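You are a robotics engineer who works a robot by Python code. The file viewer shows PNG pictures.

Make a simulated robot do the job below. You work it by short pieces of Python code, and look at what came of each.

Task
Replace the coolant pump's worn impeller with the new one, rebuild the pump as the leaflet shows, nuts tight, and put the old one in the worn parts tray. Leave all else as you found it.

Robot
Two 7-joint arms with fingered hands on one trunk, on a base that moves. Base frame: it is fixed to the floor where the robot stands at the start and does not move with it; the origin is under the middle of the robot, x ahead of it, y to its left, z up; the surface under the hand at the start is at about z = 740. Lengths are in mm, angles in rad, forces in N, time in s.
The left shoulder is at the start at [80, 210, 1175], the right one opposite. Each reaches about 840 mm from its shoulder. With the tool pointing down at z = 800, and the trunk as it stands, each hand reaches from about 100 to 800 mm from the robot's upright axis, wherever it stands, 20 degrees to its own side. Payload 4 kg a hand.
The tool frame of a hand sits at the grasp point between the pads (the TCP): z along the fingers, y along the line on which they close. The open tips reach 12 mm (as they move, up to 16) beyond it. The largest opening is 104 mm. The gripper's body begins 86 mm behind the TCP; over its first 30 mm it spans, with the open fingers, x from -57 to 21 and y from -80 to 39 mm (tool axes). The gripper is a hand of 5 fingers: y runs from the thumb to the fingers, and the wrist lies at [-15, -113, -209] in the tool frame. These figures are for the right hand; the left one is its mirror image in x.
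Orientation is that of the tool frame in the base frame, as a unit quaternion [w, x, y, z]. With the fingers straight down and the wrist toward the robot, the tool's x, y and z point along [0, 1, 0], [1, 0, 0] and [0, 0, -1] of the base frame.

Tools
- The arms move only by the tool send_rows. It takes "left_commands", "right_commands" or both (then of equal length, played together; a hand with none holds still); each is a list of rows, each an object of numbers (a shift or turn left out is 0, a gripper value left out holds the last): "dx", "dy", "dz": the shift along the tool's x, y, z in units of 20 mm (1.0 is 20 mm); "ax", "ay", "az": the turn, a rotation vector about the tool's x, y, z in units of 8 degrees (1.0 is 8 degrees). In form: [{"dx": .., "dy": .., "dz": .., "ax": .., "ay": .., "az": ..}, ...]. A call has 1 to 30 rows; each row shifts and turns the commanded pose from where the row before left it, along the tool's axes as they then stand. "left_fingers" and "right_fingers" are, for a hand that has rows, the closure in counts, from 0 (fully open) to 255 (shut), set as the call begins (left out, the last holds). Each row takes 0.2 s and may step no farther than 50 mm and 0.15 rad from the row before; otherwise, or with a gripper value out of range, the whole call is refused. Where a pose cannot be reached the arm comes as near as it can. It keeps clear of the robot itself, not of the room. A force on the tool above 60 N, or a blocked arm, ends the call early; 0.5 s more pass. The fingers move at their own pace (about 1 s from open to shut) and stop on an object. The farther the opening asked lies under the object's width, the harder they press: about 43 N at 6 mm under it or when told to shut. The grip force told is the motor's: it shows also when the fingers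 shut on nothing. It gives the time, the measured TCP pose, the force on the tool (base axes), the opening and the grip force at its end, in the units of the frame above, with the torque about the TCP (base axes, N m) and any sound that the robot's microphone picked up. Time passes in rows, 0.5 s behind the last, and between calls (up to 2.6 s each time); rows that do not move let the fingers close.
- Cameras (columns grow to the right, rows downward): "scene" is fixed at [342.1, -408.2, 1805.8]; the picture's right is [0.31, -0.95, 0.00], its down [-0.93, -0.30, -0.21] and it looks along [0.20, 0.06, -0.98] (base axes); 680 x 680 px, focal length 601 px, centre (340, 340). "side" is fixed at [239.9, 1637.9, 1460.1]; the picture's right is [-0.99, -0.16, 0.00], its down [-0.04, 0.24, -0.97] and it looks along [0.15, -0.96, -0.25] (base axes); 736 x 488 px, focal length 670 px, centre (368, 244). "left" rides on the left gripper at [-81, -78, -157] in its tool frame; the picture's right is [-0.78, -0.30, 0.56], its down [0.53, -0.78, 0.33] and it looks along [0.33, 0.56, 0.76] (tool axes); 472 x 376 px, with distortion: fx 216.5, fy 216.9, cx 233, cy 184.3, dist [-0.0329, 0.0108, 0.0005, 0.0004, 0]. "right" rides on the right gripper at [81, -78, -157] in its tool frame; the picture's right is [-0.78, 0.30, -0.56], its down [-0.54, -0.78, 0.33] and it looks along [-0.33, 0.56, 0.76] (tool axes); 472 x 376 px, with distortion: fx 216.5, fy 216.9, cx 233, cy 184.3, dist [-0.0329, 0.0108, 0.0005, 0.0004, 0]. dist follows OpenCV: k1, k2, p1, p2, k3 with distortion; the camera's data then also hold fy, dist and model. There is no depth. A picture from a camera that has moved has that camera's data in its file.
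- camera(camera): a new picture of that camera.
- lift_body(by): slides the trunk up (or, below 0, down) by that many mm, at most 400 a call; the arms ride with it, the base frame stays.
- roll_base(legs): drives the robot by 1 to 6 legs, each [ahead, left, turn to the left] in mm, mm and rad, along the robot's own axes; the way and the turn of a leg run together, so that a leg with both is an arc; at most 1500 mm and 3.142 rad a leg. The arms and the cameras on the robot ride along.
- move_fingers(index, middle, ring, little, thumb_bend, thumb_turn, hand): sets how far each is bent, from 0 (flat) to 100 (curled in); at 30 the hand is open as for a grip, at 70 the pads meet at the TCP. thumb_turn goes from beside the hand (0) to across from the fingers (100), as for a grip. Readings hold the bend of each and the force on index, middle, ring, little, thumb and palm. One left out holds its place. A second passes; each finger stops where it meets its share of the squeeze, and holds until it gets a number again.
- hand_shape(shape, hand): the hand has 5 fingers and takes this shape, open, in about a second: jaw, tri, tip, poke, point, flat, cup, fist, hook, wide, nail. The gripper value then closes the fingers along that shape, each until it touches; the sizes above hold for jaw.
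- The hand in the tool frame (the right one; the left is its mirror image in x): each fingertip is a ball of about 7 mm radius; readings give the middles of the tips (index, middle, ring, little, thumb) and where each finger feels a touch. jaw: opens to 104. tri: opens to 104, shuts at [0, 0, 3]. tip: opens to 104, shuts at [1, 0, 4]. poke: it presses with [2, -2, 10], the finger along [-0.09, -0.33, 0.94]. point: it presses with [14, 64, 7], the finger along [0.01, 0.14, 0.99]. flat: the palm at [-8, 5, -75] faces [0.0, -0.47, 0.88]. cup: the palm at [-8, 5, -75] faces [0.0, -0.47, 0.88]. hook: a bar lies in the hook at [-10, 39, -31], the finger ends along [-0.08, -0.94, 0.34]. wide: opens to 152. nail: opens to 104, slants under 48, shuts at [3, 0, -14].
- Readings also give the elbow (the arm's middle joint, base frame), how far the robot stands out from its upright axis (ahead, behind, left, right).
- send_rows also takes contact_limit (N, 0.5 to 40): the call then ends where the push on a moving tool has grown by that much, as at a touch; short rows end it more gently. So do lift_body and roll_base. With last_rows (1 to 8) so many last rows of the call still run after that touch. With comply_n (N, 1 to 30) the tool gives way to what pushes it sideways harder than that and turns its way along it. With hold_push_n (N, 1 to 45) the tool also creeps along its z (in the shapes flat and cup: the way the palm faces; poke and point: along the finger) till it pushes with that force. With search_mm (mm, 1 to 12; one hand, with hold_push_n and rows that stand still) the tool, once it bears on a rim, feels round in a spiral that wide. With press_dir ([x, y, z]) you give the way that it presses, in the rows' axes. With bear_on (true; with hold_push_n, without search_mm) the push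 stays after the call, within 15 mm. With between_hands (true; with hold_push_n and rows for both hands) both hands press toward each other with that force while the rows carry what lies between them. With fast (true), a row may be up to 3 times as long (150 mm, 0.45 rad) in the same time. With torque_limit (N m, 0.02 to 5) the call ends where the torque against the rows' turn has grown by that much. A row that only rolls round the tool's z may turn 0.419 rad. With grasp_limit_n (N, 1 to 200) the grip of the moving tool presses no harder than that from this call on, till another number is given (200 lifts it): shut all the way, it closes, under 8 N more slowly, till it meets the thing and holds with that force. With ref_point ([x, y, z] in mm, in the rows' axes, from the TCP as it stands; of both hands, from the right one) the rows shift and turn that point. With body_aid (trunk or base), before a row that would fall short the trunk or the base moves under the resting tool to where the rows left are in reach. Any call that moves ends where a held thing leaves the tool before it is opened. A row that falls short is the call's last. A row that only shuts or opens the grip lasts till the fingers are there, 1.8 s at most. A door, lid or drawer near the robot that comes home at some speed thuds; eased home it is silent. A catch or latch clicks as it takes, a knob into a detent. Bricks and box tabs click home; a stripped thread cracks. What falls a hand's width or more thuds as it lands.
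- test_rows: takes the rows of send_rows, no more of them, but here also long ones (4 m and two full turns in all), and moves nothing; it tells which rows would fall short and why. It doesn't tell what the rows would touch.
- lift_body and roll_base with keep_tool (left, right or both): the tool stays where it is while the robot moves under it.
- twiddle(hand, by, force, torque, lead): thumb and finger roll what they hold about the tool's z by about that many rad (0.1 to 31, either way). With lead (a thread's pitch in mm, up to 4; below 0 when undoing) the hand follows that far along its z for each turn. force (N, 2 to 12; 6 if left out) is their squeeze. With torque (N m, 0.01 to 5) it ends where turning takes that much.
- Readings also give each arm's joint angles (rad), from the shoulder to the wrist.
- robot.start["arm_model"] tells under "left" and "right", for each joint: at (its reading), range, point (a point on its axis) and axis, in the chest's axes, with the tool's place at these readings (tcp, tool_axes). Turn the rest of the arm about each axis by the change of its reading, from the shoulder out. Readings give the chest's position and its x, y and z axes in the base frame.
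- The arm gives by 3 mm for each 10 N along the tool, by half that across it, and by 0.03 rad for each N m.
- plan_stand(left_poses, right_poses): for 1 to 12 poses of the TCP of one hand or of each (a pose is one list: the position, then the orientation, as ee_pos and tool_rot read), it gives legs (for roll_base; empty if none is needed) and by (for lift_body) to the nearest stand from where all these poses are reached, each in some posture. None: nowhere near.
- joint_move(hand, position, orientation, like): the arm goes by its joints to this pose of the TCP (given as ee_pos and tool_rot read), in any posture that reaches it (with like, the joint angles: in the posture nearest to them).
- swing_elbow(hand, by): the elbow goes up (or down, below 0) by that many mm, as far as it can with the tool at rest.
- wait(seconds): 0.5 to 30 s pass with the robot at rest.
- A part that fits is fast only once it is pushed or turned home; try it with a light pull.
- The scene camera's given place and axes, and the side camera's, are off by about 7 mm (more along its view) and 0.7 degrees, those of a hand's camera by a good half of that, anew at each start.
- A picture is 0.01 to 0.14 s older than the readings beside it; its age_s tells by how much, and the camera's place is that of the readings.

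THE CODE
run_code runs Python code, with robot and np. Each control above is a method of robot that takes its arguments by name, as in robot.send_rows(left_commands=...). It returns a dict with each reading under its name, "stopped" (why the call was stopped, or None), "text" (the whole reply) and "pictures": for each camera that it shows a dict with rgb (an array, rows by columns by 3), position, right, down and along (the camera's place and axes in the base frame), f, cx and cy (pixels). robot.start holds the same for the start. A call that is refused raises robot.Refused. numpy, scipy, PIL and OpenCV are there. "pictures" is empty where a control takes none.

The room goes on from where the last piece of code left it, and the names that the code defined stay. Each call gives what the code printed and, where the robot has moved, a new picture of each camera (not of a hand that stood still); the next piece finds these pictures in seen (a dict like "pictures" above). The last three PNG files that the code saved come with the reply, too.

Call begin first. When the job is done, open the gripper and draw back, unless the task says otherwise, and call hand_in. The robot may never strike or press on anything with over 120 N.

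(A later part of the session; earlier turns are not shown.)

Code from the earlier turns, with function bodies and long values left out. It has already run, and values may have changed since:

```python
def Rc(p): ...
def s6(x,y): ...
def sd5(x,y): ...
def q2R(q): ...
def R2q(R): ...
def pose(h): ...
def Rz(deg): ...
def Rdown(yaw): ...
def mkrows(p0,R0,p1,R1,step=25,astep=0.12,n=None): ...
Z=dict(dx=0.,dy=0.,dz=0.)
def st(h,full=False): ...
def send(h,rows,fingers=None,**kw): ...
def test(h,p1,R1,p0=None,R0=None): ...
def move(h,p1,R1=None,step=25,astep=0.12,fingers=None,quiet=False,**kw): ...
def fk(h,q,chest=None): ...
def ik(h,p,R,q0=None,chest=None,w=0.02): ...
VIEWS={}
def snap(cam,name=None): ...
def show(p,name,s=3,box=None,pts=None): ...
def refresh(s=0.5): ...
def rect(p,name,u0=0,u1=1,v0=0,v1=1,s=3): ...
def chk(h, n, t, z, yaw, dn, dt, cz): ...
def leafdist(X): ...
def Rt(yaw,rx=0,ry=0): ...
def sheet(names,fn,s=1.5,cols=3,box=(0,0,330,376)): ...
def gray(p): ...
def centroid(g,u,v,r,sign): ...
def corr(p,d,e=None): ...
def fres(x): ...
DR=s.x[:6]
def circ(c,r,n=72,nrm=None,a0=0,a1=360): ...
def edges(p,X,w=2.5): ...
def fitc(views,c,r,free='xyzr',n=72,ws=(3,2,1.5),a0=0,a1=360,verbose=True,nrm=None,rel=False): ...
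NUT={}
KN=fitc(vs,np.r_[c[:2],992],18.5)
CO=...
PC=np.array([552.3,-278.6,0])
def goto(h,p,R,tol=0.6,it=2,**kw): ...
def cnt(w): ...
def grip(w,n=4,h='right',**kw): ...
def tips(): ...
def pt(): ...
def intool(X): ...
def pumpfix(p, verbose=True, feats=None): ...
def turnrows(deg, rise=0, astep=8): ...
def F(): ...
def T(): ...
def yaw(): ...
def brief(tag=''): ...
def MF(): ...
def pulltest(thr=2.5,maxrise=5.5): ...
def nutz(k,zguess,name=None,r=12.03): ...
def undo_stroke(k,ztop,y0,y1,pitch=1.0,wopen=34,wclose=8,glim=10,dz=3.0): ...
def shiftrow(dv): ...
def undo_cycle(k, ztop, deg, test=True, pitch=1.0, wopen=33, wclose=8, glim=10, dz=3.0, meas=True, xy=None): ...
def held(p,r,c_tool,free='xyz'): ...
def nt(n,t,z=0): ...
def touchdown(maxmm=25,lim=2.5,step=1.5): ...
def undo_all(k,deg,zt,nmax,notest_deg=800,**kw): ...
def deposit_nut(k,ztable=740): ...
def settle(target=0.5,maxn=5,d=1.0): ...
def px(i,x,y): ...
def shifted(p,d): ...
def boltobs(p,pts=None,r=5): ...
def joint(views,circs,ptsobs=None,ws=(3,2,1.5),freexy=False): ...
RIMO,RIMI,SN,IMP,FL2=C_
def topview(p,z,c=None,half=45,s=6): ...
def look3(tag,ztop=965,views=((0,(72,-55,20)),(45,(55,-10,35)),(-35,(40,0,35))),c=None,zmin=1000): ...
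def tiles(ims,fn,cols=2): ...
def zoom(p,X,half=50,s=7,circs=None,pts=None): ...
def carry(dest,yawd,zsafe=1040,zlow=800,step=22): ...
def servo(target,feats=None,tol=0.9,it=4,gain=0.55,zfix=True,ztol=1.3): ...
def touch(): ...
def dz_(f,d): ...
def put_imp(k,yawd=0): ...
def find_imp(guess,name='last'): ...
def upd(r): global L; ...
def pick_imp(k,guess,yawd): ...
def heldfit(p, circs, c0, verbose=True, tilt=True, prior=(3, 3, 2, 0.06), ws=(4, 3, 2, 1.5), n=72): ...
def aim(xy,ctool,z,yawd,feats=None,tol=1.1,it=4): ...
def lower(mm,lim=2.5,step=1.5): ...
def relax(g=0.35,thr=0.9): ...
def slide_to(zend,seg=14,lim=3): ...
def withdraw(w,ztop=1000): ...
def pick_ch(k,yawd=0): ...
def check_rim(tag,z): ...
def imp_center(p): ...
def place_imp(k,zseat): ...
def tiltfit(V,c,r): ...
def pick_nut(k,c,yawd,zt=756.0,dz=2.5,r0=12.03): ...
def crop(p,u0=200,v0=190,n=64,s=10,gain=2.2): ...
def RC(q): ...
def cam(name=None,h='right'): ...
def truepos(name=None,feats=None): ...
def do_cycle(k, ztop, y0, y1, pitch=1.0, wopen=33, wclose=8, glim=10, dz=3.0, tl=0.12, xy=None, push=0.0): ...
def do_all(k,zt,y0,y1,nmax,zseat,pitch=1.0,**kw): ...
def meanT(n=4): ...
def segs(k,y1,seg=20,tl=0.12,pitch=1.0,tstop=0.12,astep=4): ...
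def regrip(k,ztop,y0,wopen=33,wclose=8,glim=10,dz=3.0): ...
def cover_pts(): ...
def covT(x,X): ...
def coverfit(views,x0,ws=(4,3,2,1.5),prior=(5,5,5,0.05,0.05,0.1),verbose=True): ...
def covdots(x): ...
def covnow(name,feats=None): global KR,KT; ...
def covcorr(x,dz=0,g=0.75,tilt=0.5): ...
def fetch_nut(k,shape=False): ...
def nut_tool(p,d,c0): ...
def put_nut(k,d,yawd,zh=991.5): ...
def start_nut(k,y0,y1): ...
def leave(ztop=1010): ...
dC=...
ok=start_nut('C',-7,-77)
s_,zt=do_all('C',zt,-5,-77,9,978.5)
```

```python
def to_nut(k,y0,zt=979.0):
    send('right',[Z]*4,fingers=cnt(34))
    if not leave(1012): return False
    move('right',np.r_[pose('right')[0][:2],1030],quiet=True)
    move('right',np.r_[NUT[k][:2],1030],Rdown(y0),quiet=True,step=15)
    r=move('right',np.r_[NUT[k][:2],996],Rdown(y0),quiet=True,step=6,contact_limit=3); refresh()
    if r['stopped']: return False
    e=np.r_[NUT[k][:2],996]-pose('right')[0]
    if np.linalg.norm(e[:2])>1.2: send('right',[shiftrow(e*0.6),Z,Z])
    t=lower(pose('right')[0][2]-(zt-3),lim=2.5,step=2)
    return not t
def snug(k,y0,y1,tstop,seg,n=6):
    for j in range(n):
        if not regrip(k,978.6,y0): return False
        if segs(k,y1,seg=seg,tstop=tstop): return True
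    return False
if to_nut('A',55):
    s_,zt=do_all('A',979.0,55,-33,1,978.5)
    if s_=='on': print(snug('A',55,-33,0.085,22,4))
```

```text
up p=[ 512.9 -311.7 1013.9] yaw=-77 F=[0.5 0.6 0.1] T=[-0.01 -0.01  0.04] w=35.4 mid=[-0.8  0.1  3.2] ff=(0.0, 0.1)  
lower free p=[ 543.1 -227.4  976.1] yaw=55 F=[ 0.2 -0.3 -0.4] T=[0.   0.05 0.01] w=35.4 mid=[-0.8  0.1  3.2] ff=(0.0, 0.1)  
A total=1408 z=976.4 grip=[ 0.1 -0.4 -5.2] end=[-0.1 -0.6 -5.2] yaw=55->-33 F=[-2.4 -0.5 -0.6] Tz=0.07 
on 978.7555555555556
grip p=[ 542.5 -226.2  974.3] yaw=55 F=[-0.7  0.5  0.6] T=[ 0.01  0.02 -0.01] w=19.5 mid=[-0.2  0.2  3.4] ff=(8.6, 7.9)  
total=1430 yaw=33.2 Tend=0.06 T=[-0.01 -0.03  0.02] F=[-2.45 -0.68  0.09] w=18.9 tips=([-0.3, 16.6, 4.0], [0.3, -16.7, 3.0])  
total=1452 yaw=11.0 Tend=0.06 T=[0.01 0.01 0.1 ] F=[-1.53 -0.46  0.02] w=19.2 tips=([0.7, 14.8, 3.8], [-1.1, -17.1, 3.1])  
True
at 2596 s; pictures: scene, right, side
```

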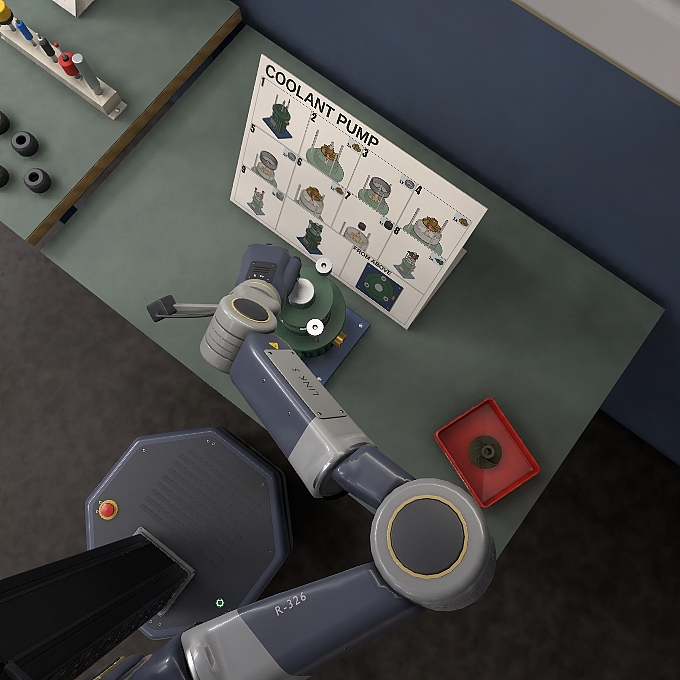

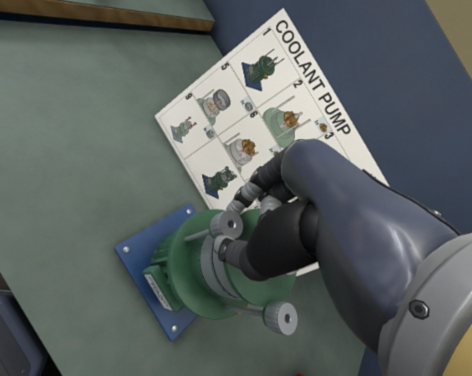

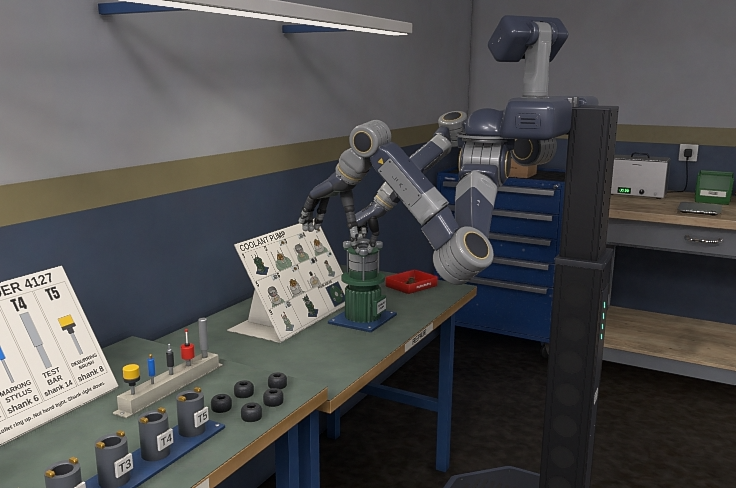

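```python
if to_nut('B',94):
    print(snug('B',94,22,0.085,18,6))
```

```text
up p=[ 543.6 -224.7 1014.7] yaw=11 F=[ 0.8 -0.5  0.6] T=[-0.05 -0.01 -0.01] w=34.3 mid=[ 0.5 -0.7  3.2] ff=(0.0, 0.0)  
lower free p=[ 603.1 -297.1  977.2] yaw=94 F=[-0.6 -0.3  0.1] T=[-0.01 -0.02  0.  ] w=34.3 mid=[ 0.5 -0.7  3.2] ff=(0.0, 0.0)  
grip p=[ 603.3 -297.   976.6] yaw=94 F=[0.3 0.  0.9] T=[ 0.03 -0.02  0.03] w=20.4 mid=[ 0.5 -0.4  4.1] ff=(7.3, 6.4)  
total=1307 yaw=76.1 Tend=0.01 T=[0.02 0.01 0.04] F=[ 1.71  0.31 -0.09] w=19.8 tips=([-0.5, 16.4, 2.7], [-1.3, -15.6, 1.9])  
total=1326 yaw=57.7 Tend=0.03 T=[0.03 0.01 0.01] F=[ 2.03 -0.08  1.4 ] w=20.0 tips=([-0.5, 16.4, 2.7], [0.5, -16.4, 1.0])  
total=1343 yaw=39.9 Tend=0.0 T=[ 0.01 -0.01  0.03] F=[ 2.54  0.32 -0.11] w=20.0 tips=([-0.5, 16.4, 2.7], [0.5, -16.4, 1.0])  
total=1361 yaw=22.0 Tend=0.04 T=[ 0.03 -0.03  0.  ] F=[1.5  0.6  1.67] w=19.2 tips=([-0.5, 16.4, 2.7], [1.1, -15.8, 1.8])  
grip p=[ 602.6 -296.1  975.9] yaw=94 F=[-1.3 -1.5 -0.1] T=[-0.01 -0.02  0.01] w=19.5 mid=[ 0.5 -0.2  3. ] ff=(8.0, 8.6)  
total=1379 yaw=76.0 Tend=0.01 T=[0.   0.01 0.03] F=[-1.26  0.33 -0.2 ] w=18.9 tips=([0.5, 16.0, 2.6], [0.5, -16.4, 3.3])  
total=1397 yaw=58.1 Tend=0.01 T=[ 0.03 -0.01  0.01] F=[0.21 0.58 0.39] w=18.8 tips=([0.5, 16.0, 2.6], [-1.5, -15.8, 2.9])  
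total=1415 yaw=39.8 Tend=0.0 T=[-0.01  0.03  0.01] F=[-1.73  0.    0.05] w=18.8 tips=([0.5, 16.0, 2.6], [-0.7, -15.6, 3.1])  
total=1433 yaw=22.3 Tend=0.02 T=[-0.01 -0.01  0.01] F=[-2.06  0.39 -0.17] w=18.4 tips=([0.5, 16.0, 2.6], [-0.7, -15.6, 3.1])  
grip p=[ 604.1 -296.1  974.3] yaw=94 F=[0.5 1.8 0.2] T=[0.03 0.05 0.02] w=18.9 mid=[ 0.2 -0.2  2.8] ff=(9.5, 7.4)  
total=1451 yaw=76.3 Tend=0.04 T=[ 0.01 -0.01  0.06] F=[ 1.57  2.38 -0.19] w=18.0 tips=([1.8, 15.8, 4.2], [0.8, -16.2, 1.9])  
total=1469 yaw=58.2 Tend=0.03 T=[ 0.03 -0.01  0.03] F=[ 1.16  1.05 -0.37] w=17.5 tips=([0.4, 12.6, 3.0], [1.0, -13.7, 2.3])  
total=1487 yaw=40.2 Tend=0.03 T=[0.   0.01 0.03] F=[0.7  2.97 0.02] w=16.6 tips=([0.4, 12.6, 3.0], [1.0, -13.2, 1.5])  
total=1504 yaw=22.7 Tend=0.04 T=[ 0.01 -0.02  0.04] F=[1.03 2.63 0.08] w=16.8 tips=([0.4, 12.6, 3.0], [1.0, -13.2, 1.5])  
grip p=[ 605.  -296.2  975.1] yaw=94 F=[ 1.1 -0.1  0.8] T=[ 0.   -0.01  0.01] w=19.5 mid=[0.2 0.2 3.6] ff=(8.9, 8.6)  
total=1523 yaw=75.4 Tend=-0.01 T=[ 0.02 -0.01  0.03] F=[ 2.24 -0.3   0.14] w=20.0 tips=([-0.9, 16.5, 4.7], [-1.2, -17.1, 1.4])  
total=1541 yaw=57.5 Tend=0.02 T=[-0.01  0.01  0.01] F=[0.   0.16 0.47] w=19.3 tips=([-0.9, 16.5, 4.7], [1.0, -17.3, 3.5])  
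total=1558 yaw=39.7 Tend=0.05 T=[0.03 0.01 0.04] F=[-0.39  0.26  0.07] w=19.6 tips=([1.0, 15.6, 3.9], [-0.2, -16.5, 3.2])  
total=1576 yaw=21.8 Tend=0.0 T=[ 0.02 -0.01  0.04] F=[-1.13 -0.9   0.11] w=18.5 tips=([1.0, 15.6, 3.9], [0.8, -17.2, 3.1])  
grip p=[ 602.7 -296.2  975.9] yaw=94 F=[0.1 0.7 1.3] T=[-0.01 -0.01 -0.01] w=18.9 mid=[-0.2 -0.3  3.3] ff=(4.2, 4.1)  
total=1594 yaw=76.1 Tend=0.03 T=[ 0.02 -0.03  0.01] F=[ 1.17 -0.06 -0.09] w=18.1 tips=([0.1, 15.8, 4.4], [-0.1, -17.3, 3.0])  
total=1612 yaw=58.2 Tend=0.06 T=[0.01 0.   0.07] F=[-1.23 -0.82 -0.14] w=18.7 tips=([0.9, 15.2, 4.3], [-0.3, -17.0, 3.4])  
total=1630 yaw=40.4 Tend=0.07 T=[0.03 0.   0.09] F=[ 0.95  0.51 -0.31] w=18.7 tips=([1.9, 15.8, 4.5], [-0.1, -15.5, 2.6])  
True
at 2690 s; pictures: scene, right, side
```

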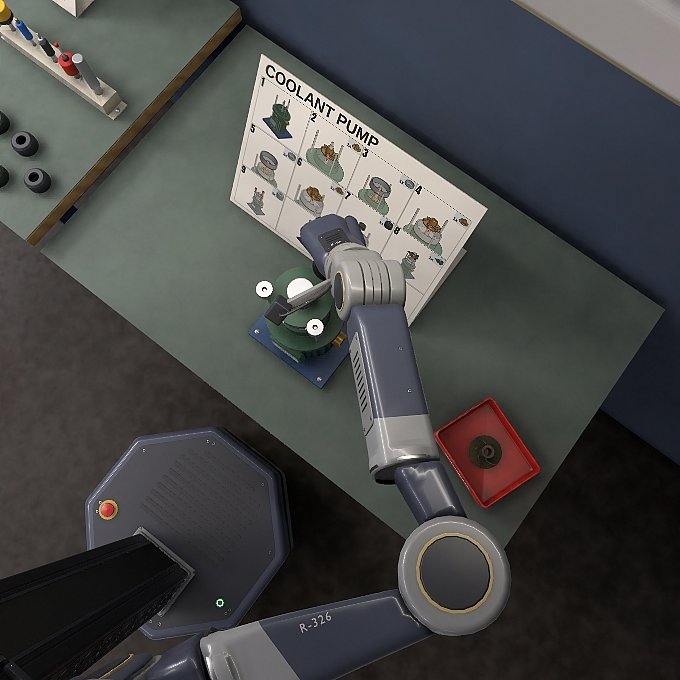

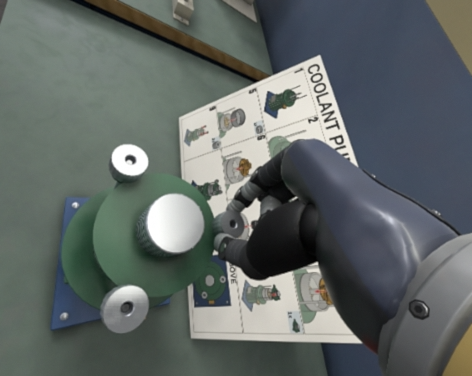

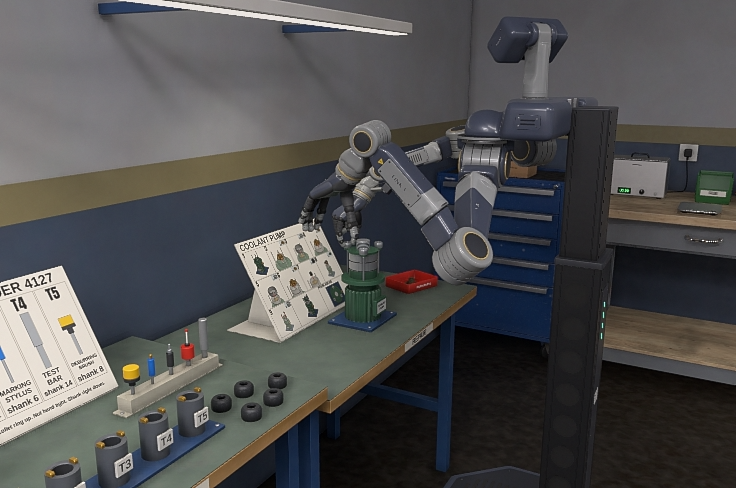

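```python
def final(k,y0,y1,tstop=0.19,n=3):
    for j in range(n):
        if not regrip(k,978.6,y0,glim=13,dz=2.0,wclose=6): return False
        if segs(k,y1,seg=8,tstop=tstop,tl=0.2,astep=2.7):
            print('  hold',meanT(3)); return True
    return False
print(final('B',90,22))
```

```text
grip p=[ 601.5 -296.6  976. ] yaw=90 F=[2.6 1.1 0.7] T=[ 0.03 -0.02 -0.01] w=18.9 mid=[-0.   0.2  3. ] ff=(11.4, 10.3)  
total=1637 yaw=82.0 Tend=0.02 T=[ 0.01 -0.01  0.07] F=[ 1.49  1.03 -0.37] w=17.8 tips=([-0.3, 16.6, 4.0], [-1.3, -15.5, 2.6])  
total=1646 yaw=73.9 Tend=0.1 T=[0.01 0.04 0.07] F=[1.74 0.65 0.15] w=17.9 tips=([-0.3, 16.6, 4.0], [-1.0, -16.0, 2.1])  
total=1654 yaw=65.9 Tend=0.1 T=[ 0.01 -0.03  0.1 ] F=[ 3.    0.31 -0.48] w=18.2 tips=([2.3, 16.0, 3.6], [0.2, -14.6, 2.4])  
total=1662 yaw=57.6 Tend=0.15 T=[ 0.01 -0.03  0.12] F=[ 3.68  0.2  -0.46] w=18.5 tips=([-0.2, 16.2, 3.9], [1.2, -15.3, 1.7])  
total=1669 yaw=50.4 Tend=0.16 T=[ 0.01 -0.01  0.12] F=[ 1.7   0.38 -0.47] w=17.5 tips=([-0.2, 16.2, 3.9], [1.0, -16.8, 1.2])  
total=1677 yaw=42.1 Tend=0.13 T=[-0.02  0.01  0.15] F=[ 1.79  0.95 -0.2 ] w=17.7 tips=([-0.2, 16.2, 3.9], [0.0, -16.7, 3.6])  
total=1685 yaw=34.1 Tend=0.16 T=[ 0.02 -0.01  0.15] F=[0.74 3.06 0.14] w=16.7 tips=([-0.2, 16.2, 3.9], [0.0, -16.7, 3.6])  
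total=1694 yaw=25.8 Tend=0.2 T=[0.03 0.   0.13] F=[ 0.98  4.33 -0.01] w=16.4 tips=([-0.2, 16.2, 3.9], [4.9, -13.4, 2.2])  
total=1698 yaw=21.8 Tend=0.05 T=[0.03 0.01 0.01] F=[ 0.46  7.1  -0.13] w=16.8 tips=([-0.2, 16.2, 3.9], [2.9, -13.6, 1.7])  
grip p=[ 602.9 -295.7  976. ] yaw=90 F=[-1.5  0.3  1.4] T=[ 0.03 -0.04 -0.03] w=19.5 mid=[ 1.2 -0.5  2.8] ff=(10.8, 11.7)  
total=1705 yaw=82.3 Tend=0.06 T=[0.02 0.03 0.04] F=[-1.52 -0.43  0.13] w=19.6 tips=([0.5, 15.0, 4.0], [0.1, -15.8, 3.1])  
total=1713 yaw=74.4 Tend=0.18 T=[ 0.03 -0.01  0.16] F=[-0.89  0.05 -0.15] w=18.1 tips=([0.5, 15.0, 4.0], [-1.2, -16.4, 2.7])  
total=1721 yaw=66.3 Tend=0.2 T=[0.03 0.01 0.18] F=[-1.03 -0.95  0.3 ] w=17.4 tips=([0.5, 15.0, 4.0], [-0.3, -15.1, 2.9])  
total=1729 yaw=58.4 Tend=0.17 T=[0.04 0.   0.2 ] F=[-1.18 -0.62  0.01] w=17.4 tips=([0.5, 15.0, 4.0], [0.1, -16.2, 3.3])  
  hold [ 0.02 -0.    0.24]
True
at 2735 s; pictures: scene, right, side
```

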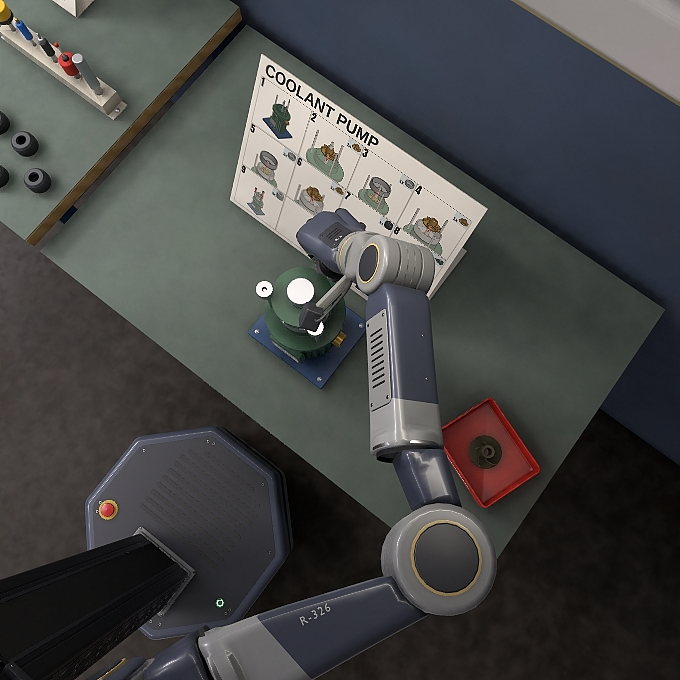

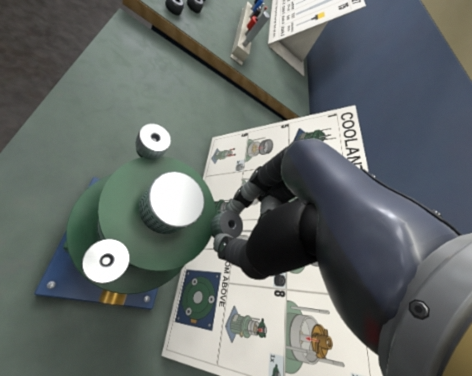

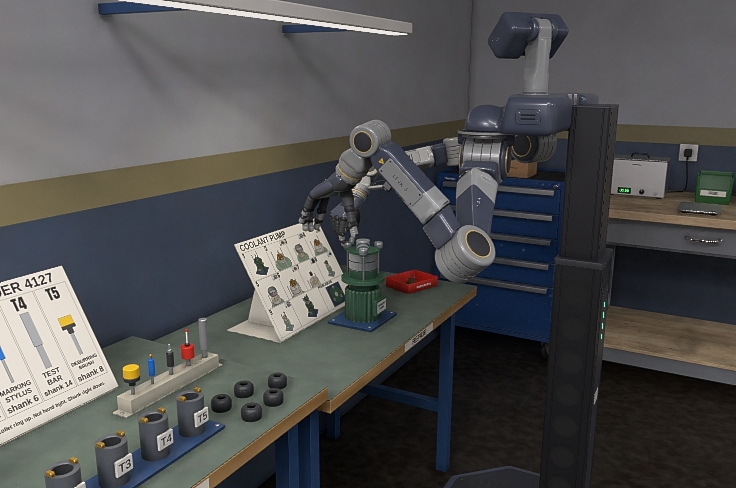

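```python
if to_nut('A',50): print('A',final('A',50,-30,n=4))
```

```text
up p=[ 604.1 -295.2 1013.1] yaw=58 F=[-0.4  0.2  0.5] T=[-0.01  0.01 -0.02] w=34.8 mid=[-0.  -0.8  3.7] ff=(0.1, 0.0)  
lower free p=[ 542.2 -225.9  976. ] yaw=50 F=[ 0.2 -0.4 -0.2] T=[ 0.    0.02 -0.03] w=34.7 mid=[-0.  -0.8  3.7] ff=(0.1, 0.1)  
grip p=[ 542.5 -225.9  975.6] yaw=50 F=[ 1.6 -0.5  0.5] T=[-0.05  0.02  0.01] w=21.4 mid=[0.1 0.2 3.4] ff=(5.3, 4.8)  
total=1459 yaw=42.4 Tend=0.0 T=[-0.01 -0.01  0.01] F=[ 2.43 -1.38 -0.28] w=19.1 tips=([0.4, 16.1, 4.1], [-1.6, -15.5, 2.3])  
total=1467 yaw=34.5 Tend=0.08 T=[-0.01 -0.03  0.07] F=[-0.86 -1.38 -0.01] w=19.5 tips=([0.4, 15.3, 4.5], [0.8, -17.3, 2.2])  
total=1475 yaw=26.2 Tend=0.05 T=[-0.02  0.    0.03] F=[-0.66 -0.88  0.03] w=21.0 tips=([0.5, 15.9, 3.1], [1.3, -16.9, 2.4])  
total=1483 yaw=18.3 Tend=0.05 T=[0.01 0.01 0.01] F=[-1.49 -1.33  0.14] w=20.3 tips=([0.0, 15.3, 3.3], [0.8, -16.8, 3.0])  
total=1491 yaw=10.4 Tend=0.04 T=[ 0.01 -0.06  0.07] F=[-0.27 -1.09  0.4 ] w=18.9 tips=([0.6, 14.6, 3.5], [0.0, -16.4, 2.1])  
total=1499 yaw=2.4 Tend=0.09 T=[ 0.02 -0.03  0.07] F=[ 1.39 -0.34  1.66] w=18.9 tips=([0.6, 14.6, 3.5], [0.0, -16.4, 2.1])  
total=1507 yaw=-5.7 Tend=0.09 T=[-0.03 -0.04  0.12] F=[-0.28 -1.76  1.79] w=18.6 tips=([0.6, 14.6, 3.5], [0.5, -15.8, 3.0])  
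total=1516 yaw=-13.8 Tend=0.12 T=[-0.02 -0.02  0.1 ] F=[-0.3  -1.    1.32] w=18.3 tips=([0.6, 14.6, 3.5], [0.6, -16.0, 3.1])  
total=1524 yaw=-21.9 Tend=0.1 T=[-0.02 -0.01  0.13] F=[-0.78 -0.65  1.59] w=18.3 tips=([0.6, 14.6, 3.5], [0.0, -15.8, 3.1])  
total=1531 yaw=-29.7 Tend=0.07 T=[-0.03  0.    0.12] F=[-0.1  -1.06  1.34] w=19.8 tips=([0.3, 15.3, 2.8], [-1.0, -16.9, 3.0])  
grip p=[ 543.2 -226.   976.6] yaw=50 F=[ 1.4 -1.1 -0.9] T=[-0.03  0.01 -0.01] w=20.6 mid=[0.6 0.5 3.4] ff=(5.0, 5.1)  
total=1539 yaw=42.2 Tend=0.04 T=[ 0.03 -0.04  0.01] F=[ 3.02 -1.55 -0.63] w=19.9 tips=([1.1, 16.1, 4.4], [-1.8, -16.9, 2.0])  
total=1547 yaw=33.9 Tend=0.05 T=[0.01 0.02 0.07] F=[-1.67 -1.18 -0.52] w=20.4 tips=([0.7, 16.1, 3.3], [0.0, -15.5, 1.9])  
total=1555 yaw=26.2 Tend=0.11 T=[0.01 0.02 0.1 ] F=[-0.81 -0.15  0.1 ] w=20.5 tips=([0.2, 15.4, 2.4], [-0.5, -16.1, 1.9])  
total=1563 yaw=18.2 Tend=0.1 T=[0.01 0.01 0.12] F=[-1.13 -1.45 -0.35] w=19.8 tips=([0.2, 15.4, 2.4], [-1.3, -15.7, 2.6])  
total=1571 yaw=10.3 Tend=0.17 T=[-0.01 -0.03  0.16] F=[ 0.6  -0.63 -0.02] w=19.3 tips=([0.0, 16.1, 3.3], [-0.8, -15.7, 2.5])  
total=1579 yaw=2.3 Tend=0.17 T=[ 0.01 -0.03  0.14] F=[ 1.34 -0.21  0.09] w=19.5 tips=([0.0, 16.1, 3.3], [-0.8, -15.7, 2.5])  
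total=1587 yaw=-5.8 Tend=0.16 T=[-0.01 -0.01  0.2 ] F=[-0.99 -0.63  0.1 ] w=19.5 tips=([0.0, 16.1, 3.3], [-0.8, -15.7, 2.5])  
  hold [-0.01 -0.    0.18]
A True
at 2799 s; pictures: scene, right, side
```

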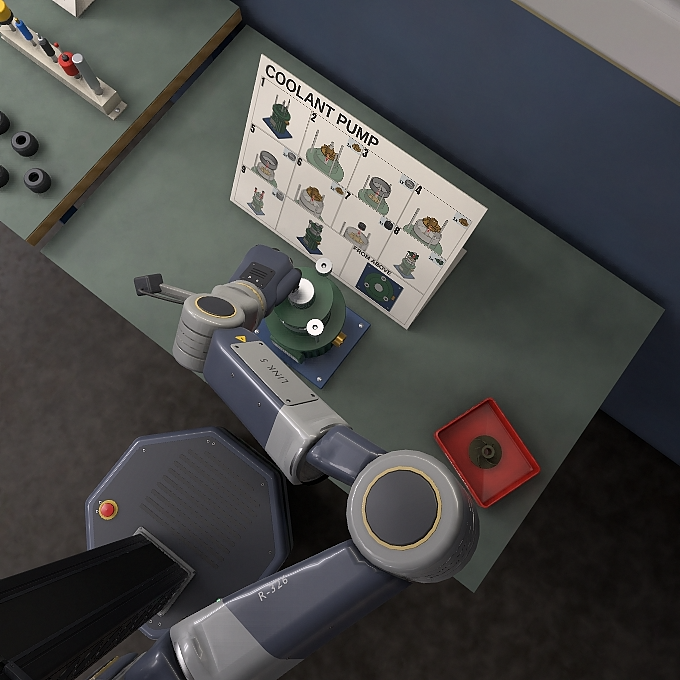

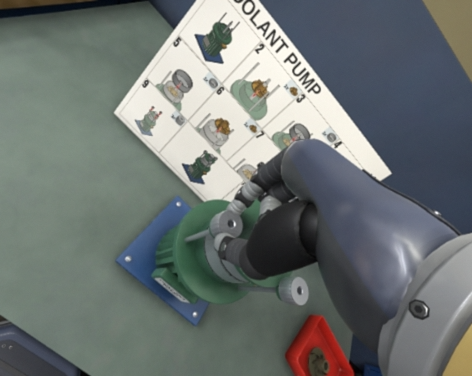

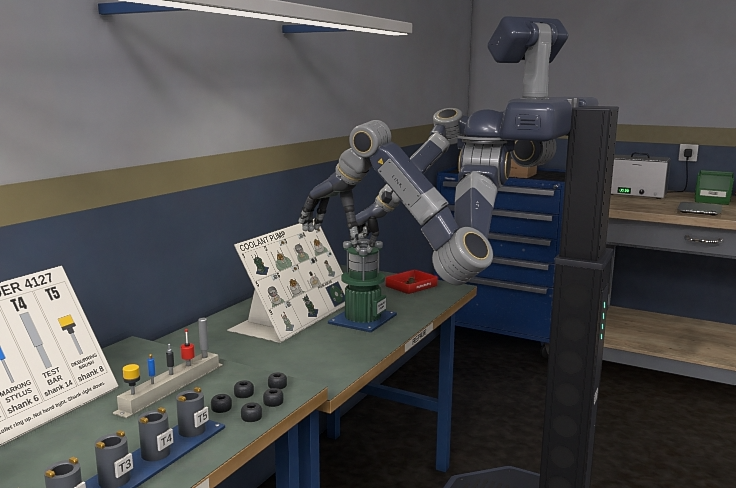

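```python
print(segs('A',-30,seg=8,tstop=0.215,tl=0.2,astep=2.7),meanT(3))
if to_nut('C',-7): print('C',final('C',-7,-77,tstop=0.205,n=3))
```

```text
total=1595 yaw=-14.0 Tend=0.19 T=[-0.01  0.    0.19] F=[ 1.56  0.63 -0.33] w=19.5 tips=([0.0, 16.1, 3.3], [-1.1, -15.3, 2.7])  
total=1603 yaw=-21.8 Tend=0.2 T=[-0.01  0.01  0.21] F=[-1.33 -1.42  0.27] w=19.1 tips=([0.0, 16.1, 3.3], [-1.1, -15.3, 2.7])  
total=1611 yaw=-29.6 Tend=0.25 T=[0.03 0.02 0.24] F=[-1.14 -0.85  0.79] w=19.1 tips=([0.0, 16.1, 3.3], [-1.1, -15.3, 2.7])  
True [ 0.02 -0.02  0.22]
up p=[ 542.6 -225.  1014.7] yaw=-30 F=[ 0.9 -0.2  0.4] T=[ 0.    0.01 -0.05] w=34.9 mid=[ 0.2 -0.4  3.6] ff=(0.0, 0.1)  
lower free p=[ 511.6 -312.6  978.3] yaw=-7 F=[ 0.1 -0.5 -0.5] T=[0.02 0.02 0.01] w=34.9 mid=[ 0.2 -0.4  3.6] ff=(0.0, 0.0)  
grip p=[ 511.3 -314.4  975.7] yaw=-7 F=[ 0.9 -0.9  0.6] T=[ 0.01 -0.01  0.03] w=22.2 mid=[0.6 0.2 4. ] ff=(5.1, 4.6)  
total=1591 yaw=-14.6 Tend=0.02 T=[ 0.01 -0.01  0.04] F=[-0.43 -1.83  0.2 ] w=23.5 tips=([0.8, 16.9, 3.0], [-1.3, -17.4, 1.8])  
total=1599 yaw=-22.7 Tend=0.06 T=[ 0.02 -0.02  0.06] F=[-0.82 -1.72 -0.26] w=19.9 tips=([-0.3, 16.0, 4.2], [-1.5, -16.3, 2.6])  
total=1607 yaw=-30.9 Tend=0.08 T=[0.01 0.02 0.08] F=[-0.93 -0.52  1.02] w=19.5 tips=([0.6, 15.8, 3.5], [-0.4, -15.2, 3.5])  
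total=1615 yaw=-38.8 Tend=0.11 T=[ 0.01 -0.01  0.13] F=[0.16 0.01 1.85] w=18.8 tips=([0.6, 15.8, 3.5], [-0.6, -16.3, 3.3])  
total=1623 yaw=-46.7 Tend=0.14 T=[-0.03 -0.01  0.17] F=[0.94 1.25 1.49] w=18.7 tips=([0.6, 15.8, 3.5], [-0.1, -15.7, 2.9])  
total=1631 yaw=-54.6 Tend=0.13 T=[ 0.01 -0.01  0.14] F=[-1.05 -0.58  0.95] w=19.3 tips=([0.6, 15.8, 3.5], [-0.1, -15.7, 2.9])  
total=1639 yaw=-62.7 Tend=0.19 T=[-0.03 -0.01  0.17] F=[-1.22 -0.62  0.13] w=19.0 tips=([0.6, 15.8, 3.5], [-0.1, -15.7, 2.9])  
total=1647 yaw=-70.7 Tend=0.19 T=[0.01 0.   0.2 ] F=[ 1.07 -0.1   1.47] w=18.7 tips=([1.0, 14.7, 3.5], [-0.1, -15.7, 2.9])  
total=1653 yaw=-76.9 Tend=0.18 T=[-0.01  0.03  0.21] F=[-1.7  -0.4   0.03] w=18.7 tips=([1.0, 14.7, 3.5], [-0.4, -16.9, 3.6])  
  hold [-0.03  0.    0.18]
C True
at 2845 s; pictures: scene, right, side
```

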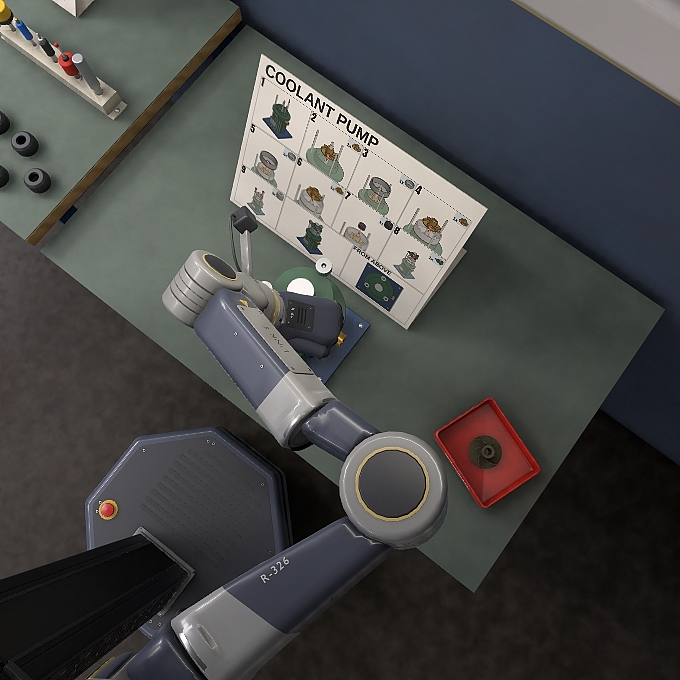

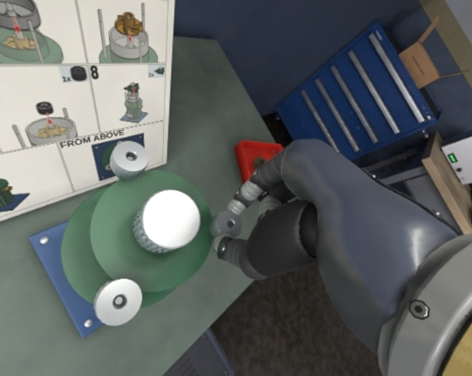

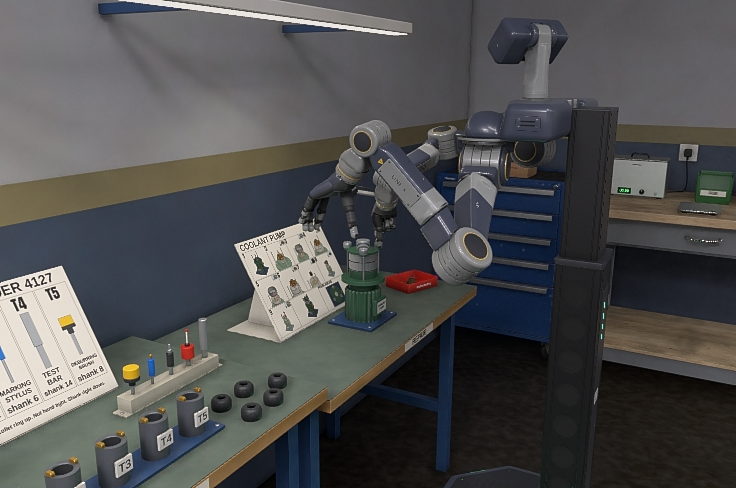

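```python
print('C',final('C',-15,-70,tstop=0.215,n=1))
if to_nut('B',85): print('B',final('B',85,45,tstop=0.205,n=1))
```

```text
grip p=[ 510.7 -314.6  976.4] yaw=-15 F=[-0.2 -0.3  0.5] T=[-0.04  0.01 -0.01] w=19.6 mid=[ 0.2 -0.3  2.4] ff=(11.1, 11.6)  
total=1661 yaw=-22.8 Tend=0.07 T=[ 0.01 -0.03  0.06] F=[ 1.99  0.65 -0.07] w=19.5 tips=([-0.5, 16.2, 3.8], [-1.2, -14.9, 2.2])  
total=1669 yaw=-30.8 Tend=0.12 T=[0.01 0.01 0.17] F=[-0.5   0.21  0.37] w=19.1 tips=([2.3, 15.0, 4.2], [-1.3, -15.8, 3.0])  
total=1677 yaw=-38.8 Tend=0.24 T=[ 0.01 -0.01  0.23] F=[ 1.87 -1.36  0.  ] w=18.5 tips=([0.6, 15.8, 4.3], [-0.7, -15.6, 3.6])  
  hold [ 0.   -0.02  0.21]
C True
up p=[ 511.2 -313.3 1013.4] yaw=-39 F=[-0.3  0.1  0.3] T=[0.02 0.03 0.01] w=35.1 mid=[-0.  -0.2  3.6] ff=(0.0, 0.0)  
lower free p=[ 601.2 -295.2  977.2] yaw=85 F=[-0.5  0.1 -0.6] T=[-0.02  0.    0.  ] w=35.1 mid=[-0.  -0.2  3.6] ff=(0.1, 0.1)  
grip p=[ 603.2 -296.   977. ] yaw=85 F=[1.1 1.3 0. ] T=[ 0.05  0.   -0.11] w=17.1 mid=[-0.2 -1.   3.2] ff=(13.5, 11.5)  
total=1737 yaw=77.0 Tend=-0.01 T=[ 0.03 -0.01  0.04] F=[-0.33  2.87  0.01] w=17.3 tips=([-0.5, 15.0, 4.6], [-0.9, -16.4, 2.2])  
total=1745 yaw=68.8 Tend=0.13 T=[0.02 0.   0.09] F=[0.55 2.68 0.17] w=16.9 tips=([0.8, 15.1, 3.6], [-1.5, -16.3, 2.3])  
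total=1752 yaw=61.1 Tend=0.2 T=[0.04 0.   0.19] F=[ 0.64  3.   -0.02] w=17.0 tips=([0.8, 15.1, 3.6], [-0.9, -16.5, 2.1])  
total=1761 yaw=53.0 Tend=-0.02 T=[-0.01  0.01 -0.01] F=[-3.59  9.66  0.42] w=11.5 tips=([1.3, 10.8, 4.2], [9.9, -5.2, -0.2])  
total=1768 yaw=45.2 Tend=0.03 T=[ 0.03 -0.01  0.04] F=[-4.1  10.56 -0.36] w=11.4 tips=([1.3, 10.8, 4.2], [8.6, -6.4, -0.5])  
B False
at 2889 s; pictures: scene, right, side
```

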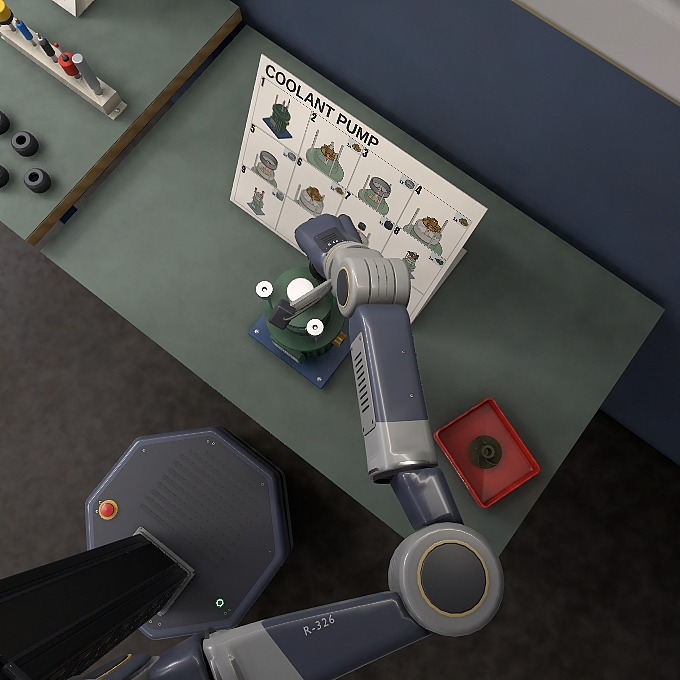

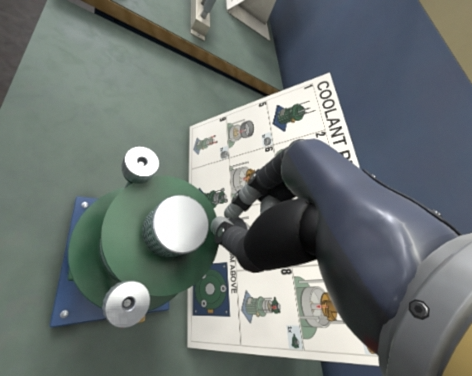

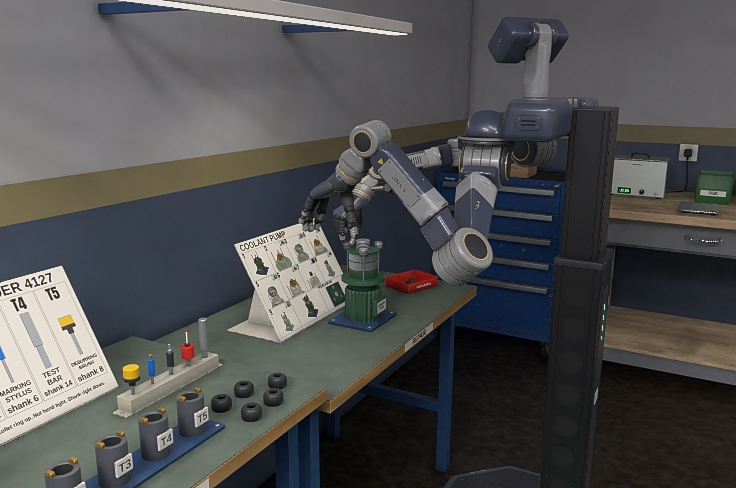

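```python
send('right',[Z]*6,fingers=cnt(36)); brief('open')
e=np.r_[NUT['B'][:2],976.5]-pose('right')[0]; print(e)
if np.linalg.norm(e)>1.5: send('right',[shiftrow(e*0.6),Z,Z,Z]); brief('centre')
if regrip('B',978.6,60,glim=11,dz=2.2,wclose=8):
    print(segs('B',36,seg=4,tstop=0.15,tl=0.2,astep=2),meanT(3))
```

```text
open p=[ 599.1 -287.8  976.3] yaw=45 F=[-0.3  0.5  0.4] T=[-0.03 -0.02  0.05] w=36.3 mid=[-0.2 -0.6  3.2] ff=(0.1, 0.0)  
[ 3.63 -8.97  0.2 ]
centre p=[ 603.4 -302.9  977.2] yaw=45 F=[-1.   0.2  0. ] T=[ 0.01  0.   -0.02] w=36.3 mid=[-0.2 -0.6  3.2] ff=(0.0, 0.1)  
grip p=[ 605.6 -299.2  976.4] yaw=60 F=[ 2.8  2.5 -0.2] T=[ 0.   -0.01  0.02] w=21.0 mid=[0.2 0.8 2.8] ff=(10.5, 6.9)  
total=1772 yaw=56.0 Tend=0.02 T=[ 0.06 -0.01  0.01] F=[ 2.07  2.35 -0.22] w=20.7 tips=([0.9, 16.5, 3.8], [-1.0, -14.9, 2.1])  
total=1776 yaw=52.1 Tend=0.01 T=[ 0.04 -0.01  0.04] F=[ 4.09  0.77 -0.4 ] w=20.9 tips=([0.9, 16.5, 3.8], [-1.0, -14.9, 2.1])  
total=1780 yaw=47.9 Tend=0.03 T=[ 0.   -0.01  0.04] F=[ 4.58  0.58 -0.21] w=20.4 tips=([0.9, 16.5, 3.8], [-1.0, -14.4, 1.9])  
total=1784 yaw=43.9 Tend=0.08 T=[ 0.03 -0.04  0.07] F=[ 5.24 -0.61 -0.1 ] w=20.7 tips=([0.9, 16.5, 3.8], [-1.0, -14.4, 1.9])  
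total=1788 yaw=40.1 Tend=0.08 T=[-0.03 -0.03  0.11] F=[ 5.19 -2.02 -0.23] w=20.8 tips=([-0.2, 16.0, 3.8], [-0.1, -15.0, 1.7])  
total=1792 yaw=36.1 Tend=0.13 T=[ 0.01 -0.04  0.14] F=[ 5.16 -2.19 -0.17] w=21.2 tips=([0.8, 15.7, 3.2], [0.1, -14.4, 1.5])  
False [ 0.   -0.06  0.12]
at 2910 s; pictures: scene, right, side
```

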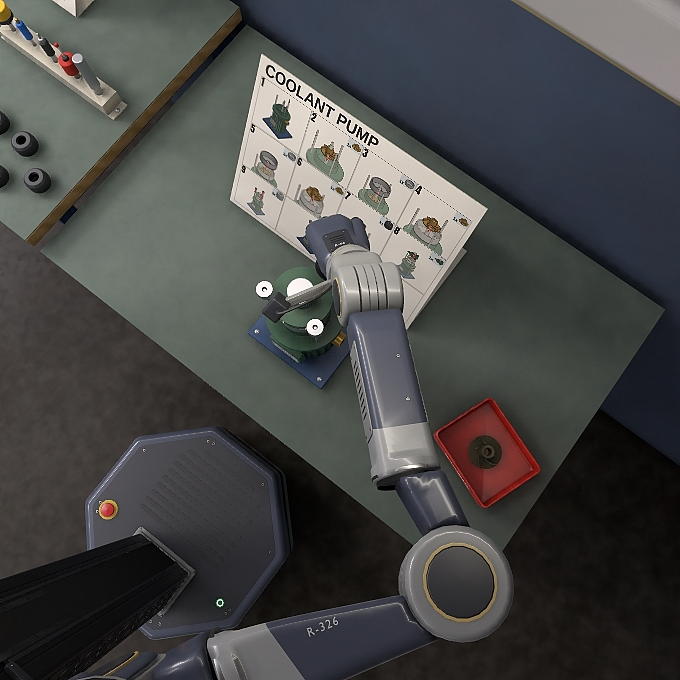

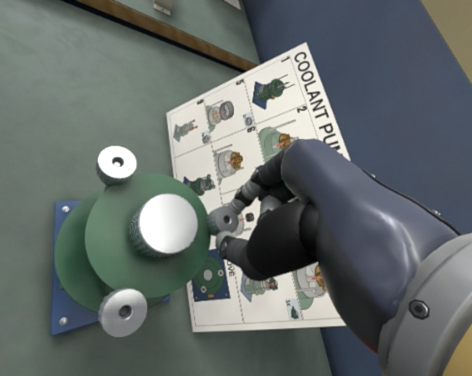

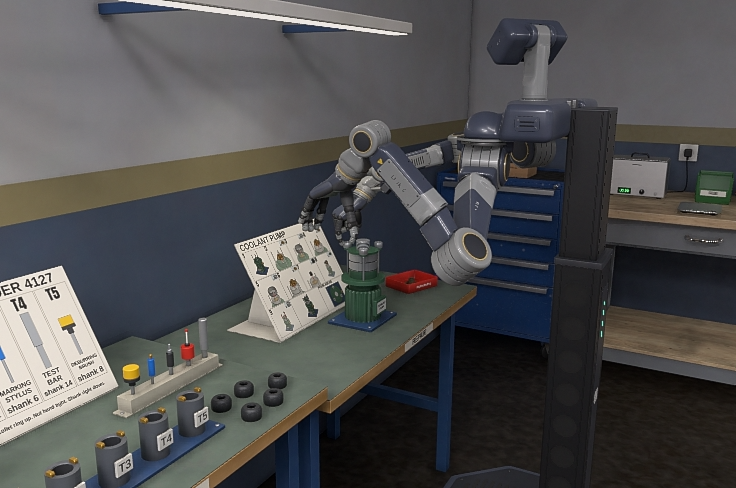

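```python
send('right',[Z]*7,fingers=cnt(36)); refresh(1.0); brief('open')
send('right',turnrows(75-yaw(),0,astep=8)+[Z]*2); refresh(0.5)
for i in range(4):
    tp,p=truepos('last'); e=np.r_[NUT['B'][:2],976.6]-(0.5*tp+0.5*pose('right')[0]); print(e)
    if np.linalg.norm(e[:2])<0.9 and abs(e[2])<1.3: break
    send('right',[shiftrow(e*0.6),Z,Z,Z]); refresh(0.5)
send('right',[Z]*14,fingers=cnt(7),grasp_limit_n=12); brief('grip'); touch()
print(segs('B',47,seg=4,tstop=0.175,tl=0.2,astep=2),meanT(3))
```

```text
open p=[ 605.8 -300.9  976.3] yaw=36 F=[ 0.3  0.4 -0.2] T=[ 0.   -0.01  0.03] w=37.5 mid=[-0.4 -0.9  3.8] ff=(0.0, 0.0)  
[-0.04  1.95 -1.3 ]
[-0.11  1.61 -0.39]
[-0.18 -0.14  0.61]
grip p=[ 603.3 -296.3  975.2] yaw=75 F=[ 0.8  1.  -0.1] T=[ 0.01  0.02 -0.01] w=20.8 mid=[-0.4  0.   3.3] ff=(10.3, 8.9)  
['right_touch: [[0.8, 12.1, 4.1], -, -, -, [1.4, -9.8, 1.6]]']
total=1796 yaw=71.2 Tend=0.02 T=[ 0.04 -0.03  0.03] F=[0.45 0.31 0.11] w=20.1 tips=([-0.1, 15.9, 4.0], [-1.3, -16.3, 1.8])  
total=1800 yaw=67.0 Tend=0.08 T=[0.03 0.   0.1 ] F=[-1.22  2.31 -0.14] w=20.8 tips=([-0.9, 16.6, 3.8], [-1.3, -16.3, 1.8])  
total=1804 yaw=63.2 Tend=0.17 T=[0.03 0.   0.11] F=[ 0.05  2.69 -0.08] w=20.7 tips=([0.4, 15.8, 4.1], [-1.7, -16.6, 2.0])  
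total=1807 yaw=59.6 Tend=0.17 T=[0.01 0.01 0.19] F=[-0.51  1.9   0.12] w=20.8 tips=([-0.3, 15.7, 3.4], [-1.7, -16.6, 2.0])  
True [0.   0.01 0.18]
at 2931 s; pictures: scene, right, side
```

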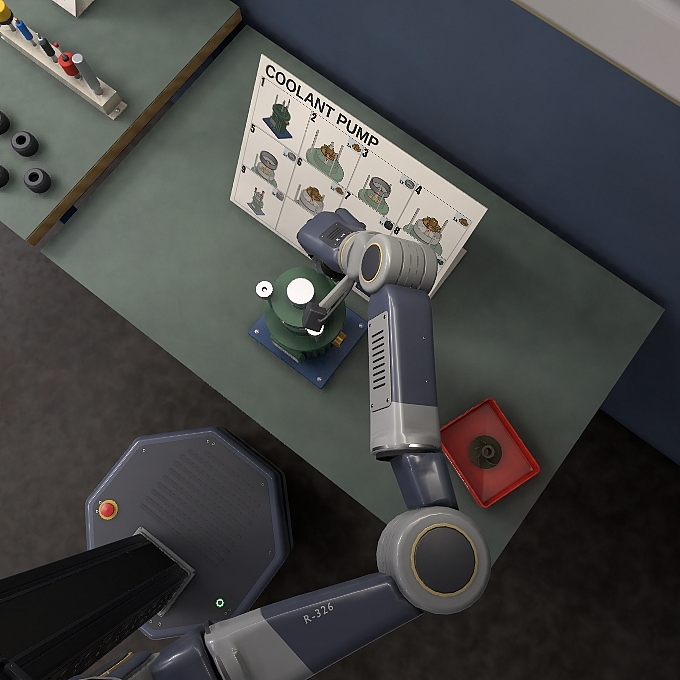

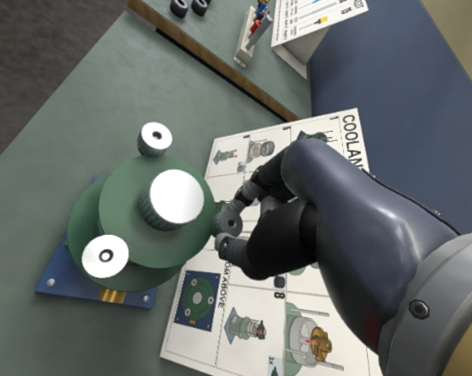

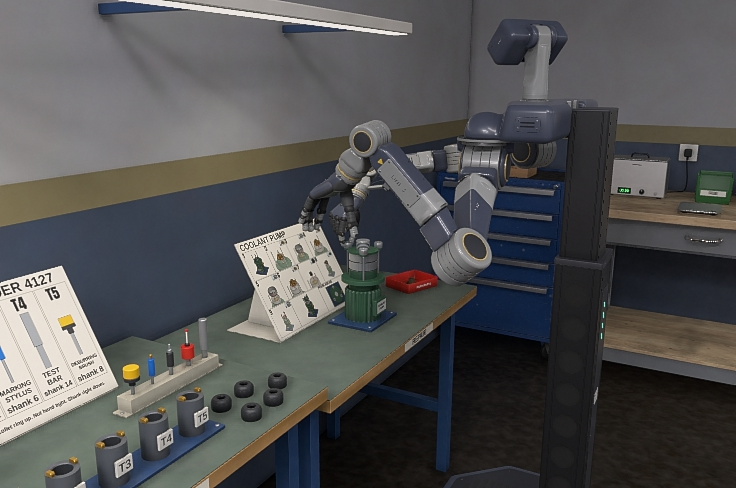

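```python
send('right',[Z]*6,fingers=cnt(35))
if leave(1015):
    move('right',np.r_[pose('right')[0][:2],1030],quiet=True)
    V=look3('Fv',ztop=985,zmin=1025,views=((70,(25,0,45)),(35,(50,-10,35)),(5,(65,-40,30)),(-35,(40,0,35))))
    cs=[CO,KN,FL2]+[NUT[k] for k in 'ABC']
    def joint2(views):
        C_,Vs=joint(views,[CO,KN,FL2],freexy=True)
        xc=coverfit(Vs,np.r_[PC[:2],962,0,0,0],ws=(3,2,1.5))
        for k in 'ABC': fitc(Vs,NUT[k][:3],12.03,'xyz',ws=(2,1.5,1.5))
        return Vs
    print('now'); Vn=joint2(V)
    print('as found'); Vb=joint2([corr(VIEWS[n],DR) for n in ('C4','C3','C7','C1')])
    tiles([zoom(W[i],np.r_[PC[:2],960],90,4) for i in (0,1,3) for W in (Vb,Vn)],'b.png',2)
```

```text
up p=[ 602.7 -297.1 1014.5] yaw=59 F=[ 0.5 -0.8 -0.4] T=[-0.02  0.    0.02] w=35.5 mid=[ 0.4 -0.8  2.6] ff=(0.0, 0.1)  
now
shifts [[ 1.52 -0.69 -0.94]
 [ 0.23 -0.14  0.32]
 [-1.84 -0.07  0.83]
 [-0.1   0.1  -0.78]] bolts [2, 2, 2, 2] studz 972.0
[[ 552.91 -278.74  961.67   46.  ]
 [ 553.09 -278.6   990.15   19.53]
 [ 552.82 -278.55  880.59   65.64]]
cover [ 552.9  -278.72  961.56] rot deg [-0.26 -0.08 -0.68] med 0.18 585
fit [ 542.84 -225.6   978.33   12.03] med 0.11 n 288
fit [ 603.7  -296.84  977.33   12.03] med 0.23 n 247
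fit [ 511.28 -313.52  978.31   12.03] med 0.1 n 265
as found
shifts [[ 0.29  0.23 -0.37]
 [ 0.1  -0.21  0.37]
 [-0.01  0.22  0.13]
 [-0.56 -0.63 -0.28]] bolts [2, 2, 2, 1] studz 972.0
[[ 552.58 -278.51  961.7    46.01]
 [ 552.53 -278.33  990.75   19.52]
 [ 552.77 -278.52  880.94   65.62]]
cover [ 552.49 -278.51  961.89] rot deg [-0.25 -0.11  0.21] med 0.13 571
fit [ 542.89 -225.62  978.49   12.03] med 0.1 n 288
fit [ 603.26 -296.68  978.2    12.03] med 0.14 n 253
fit [ 511.43 -313.46  978.09   12.03] med 0.14 n 278
at 2946 s; pictures: scene, right, side
```

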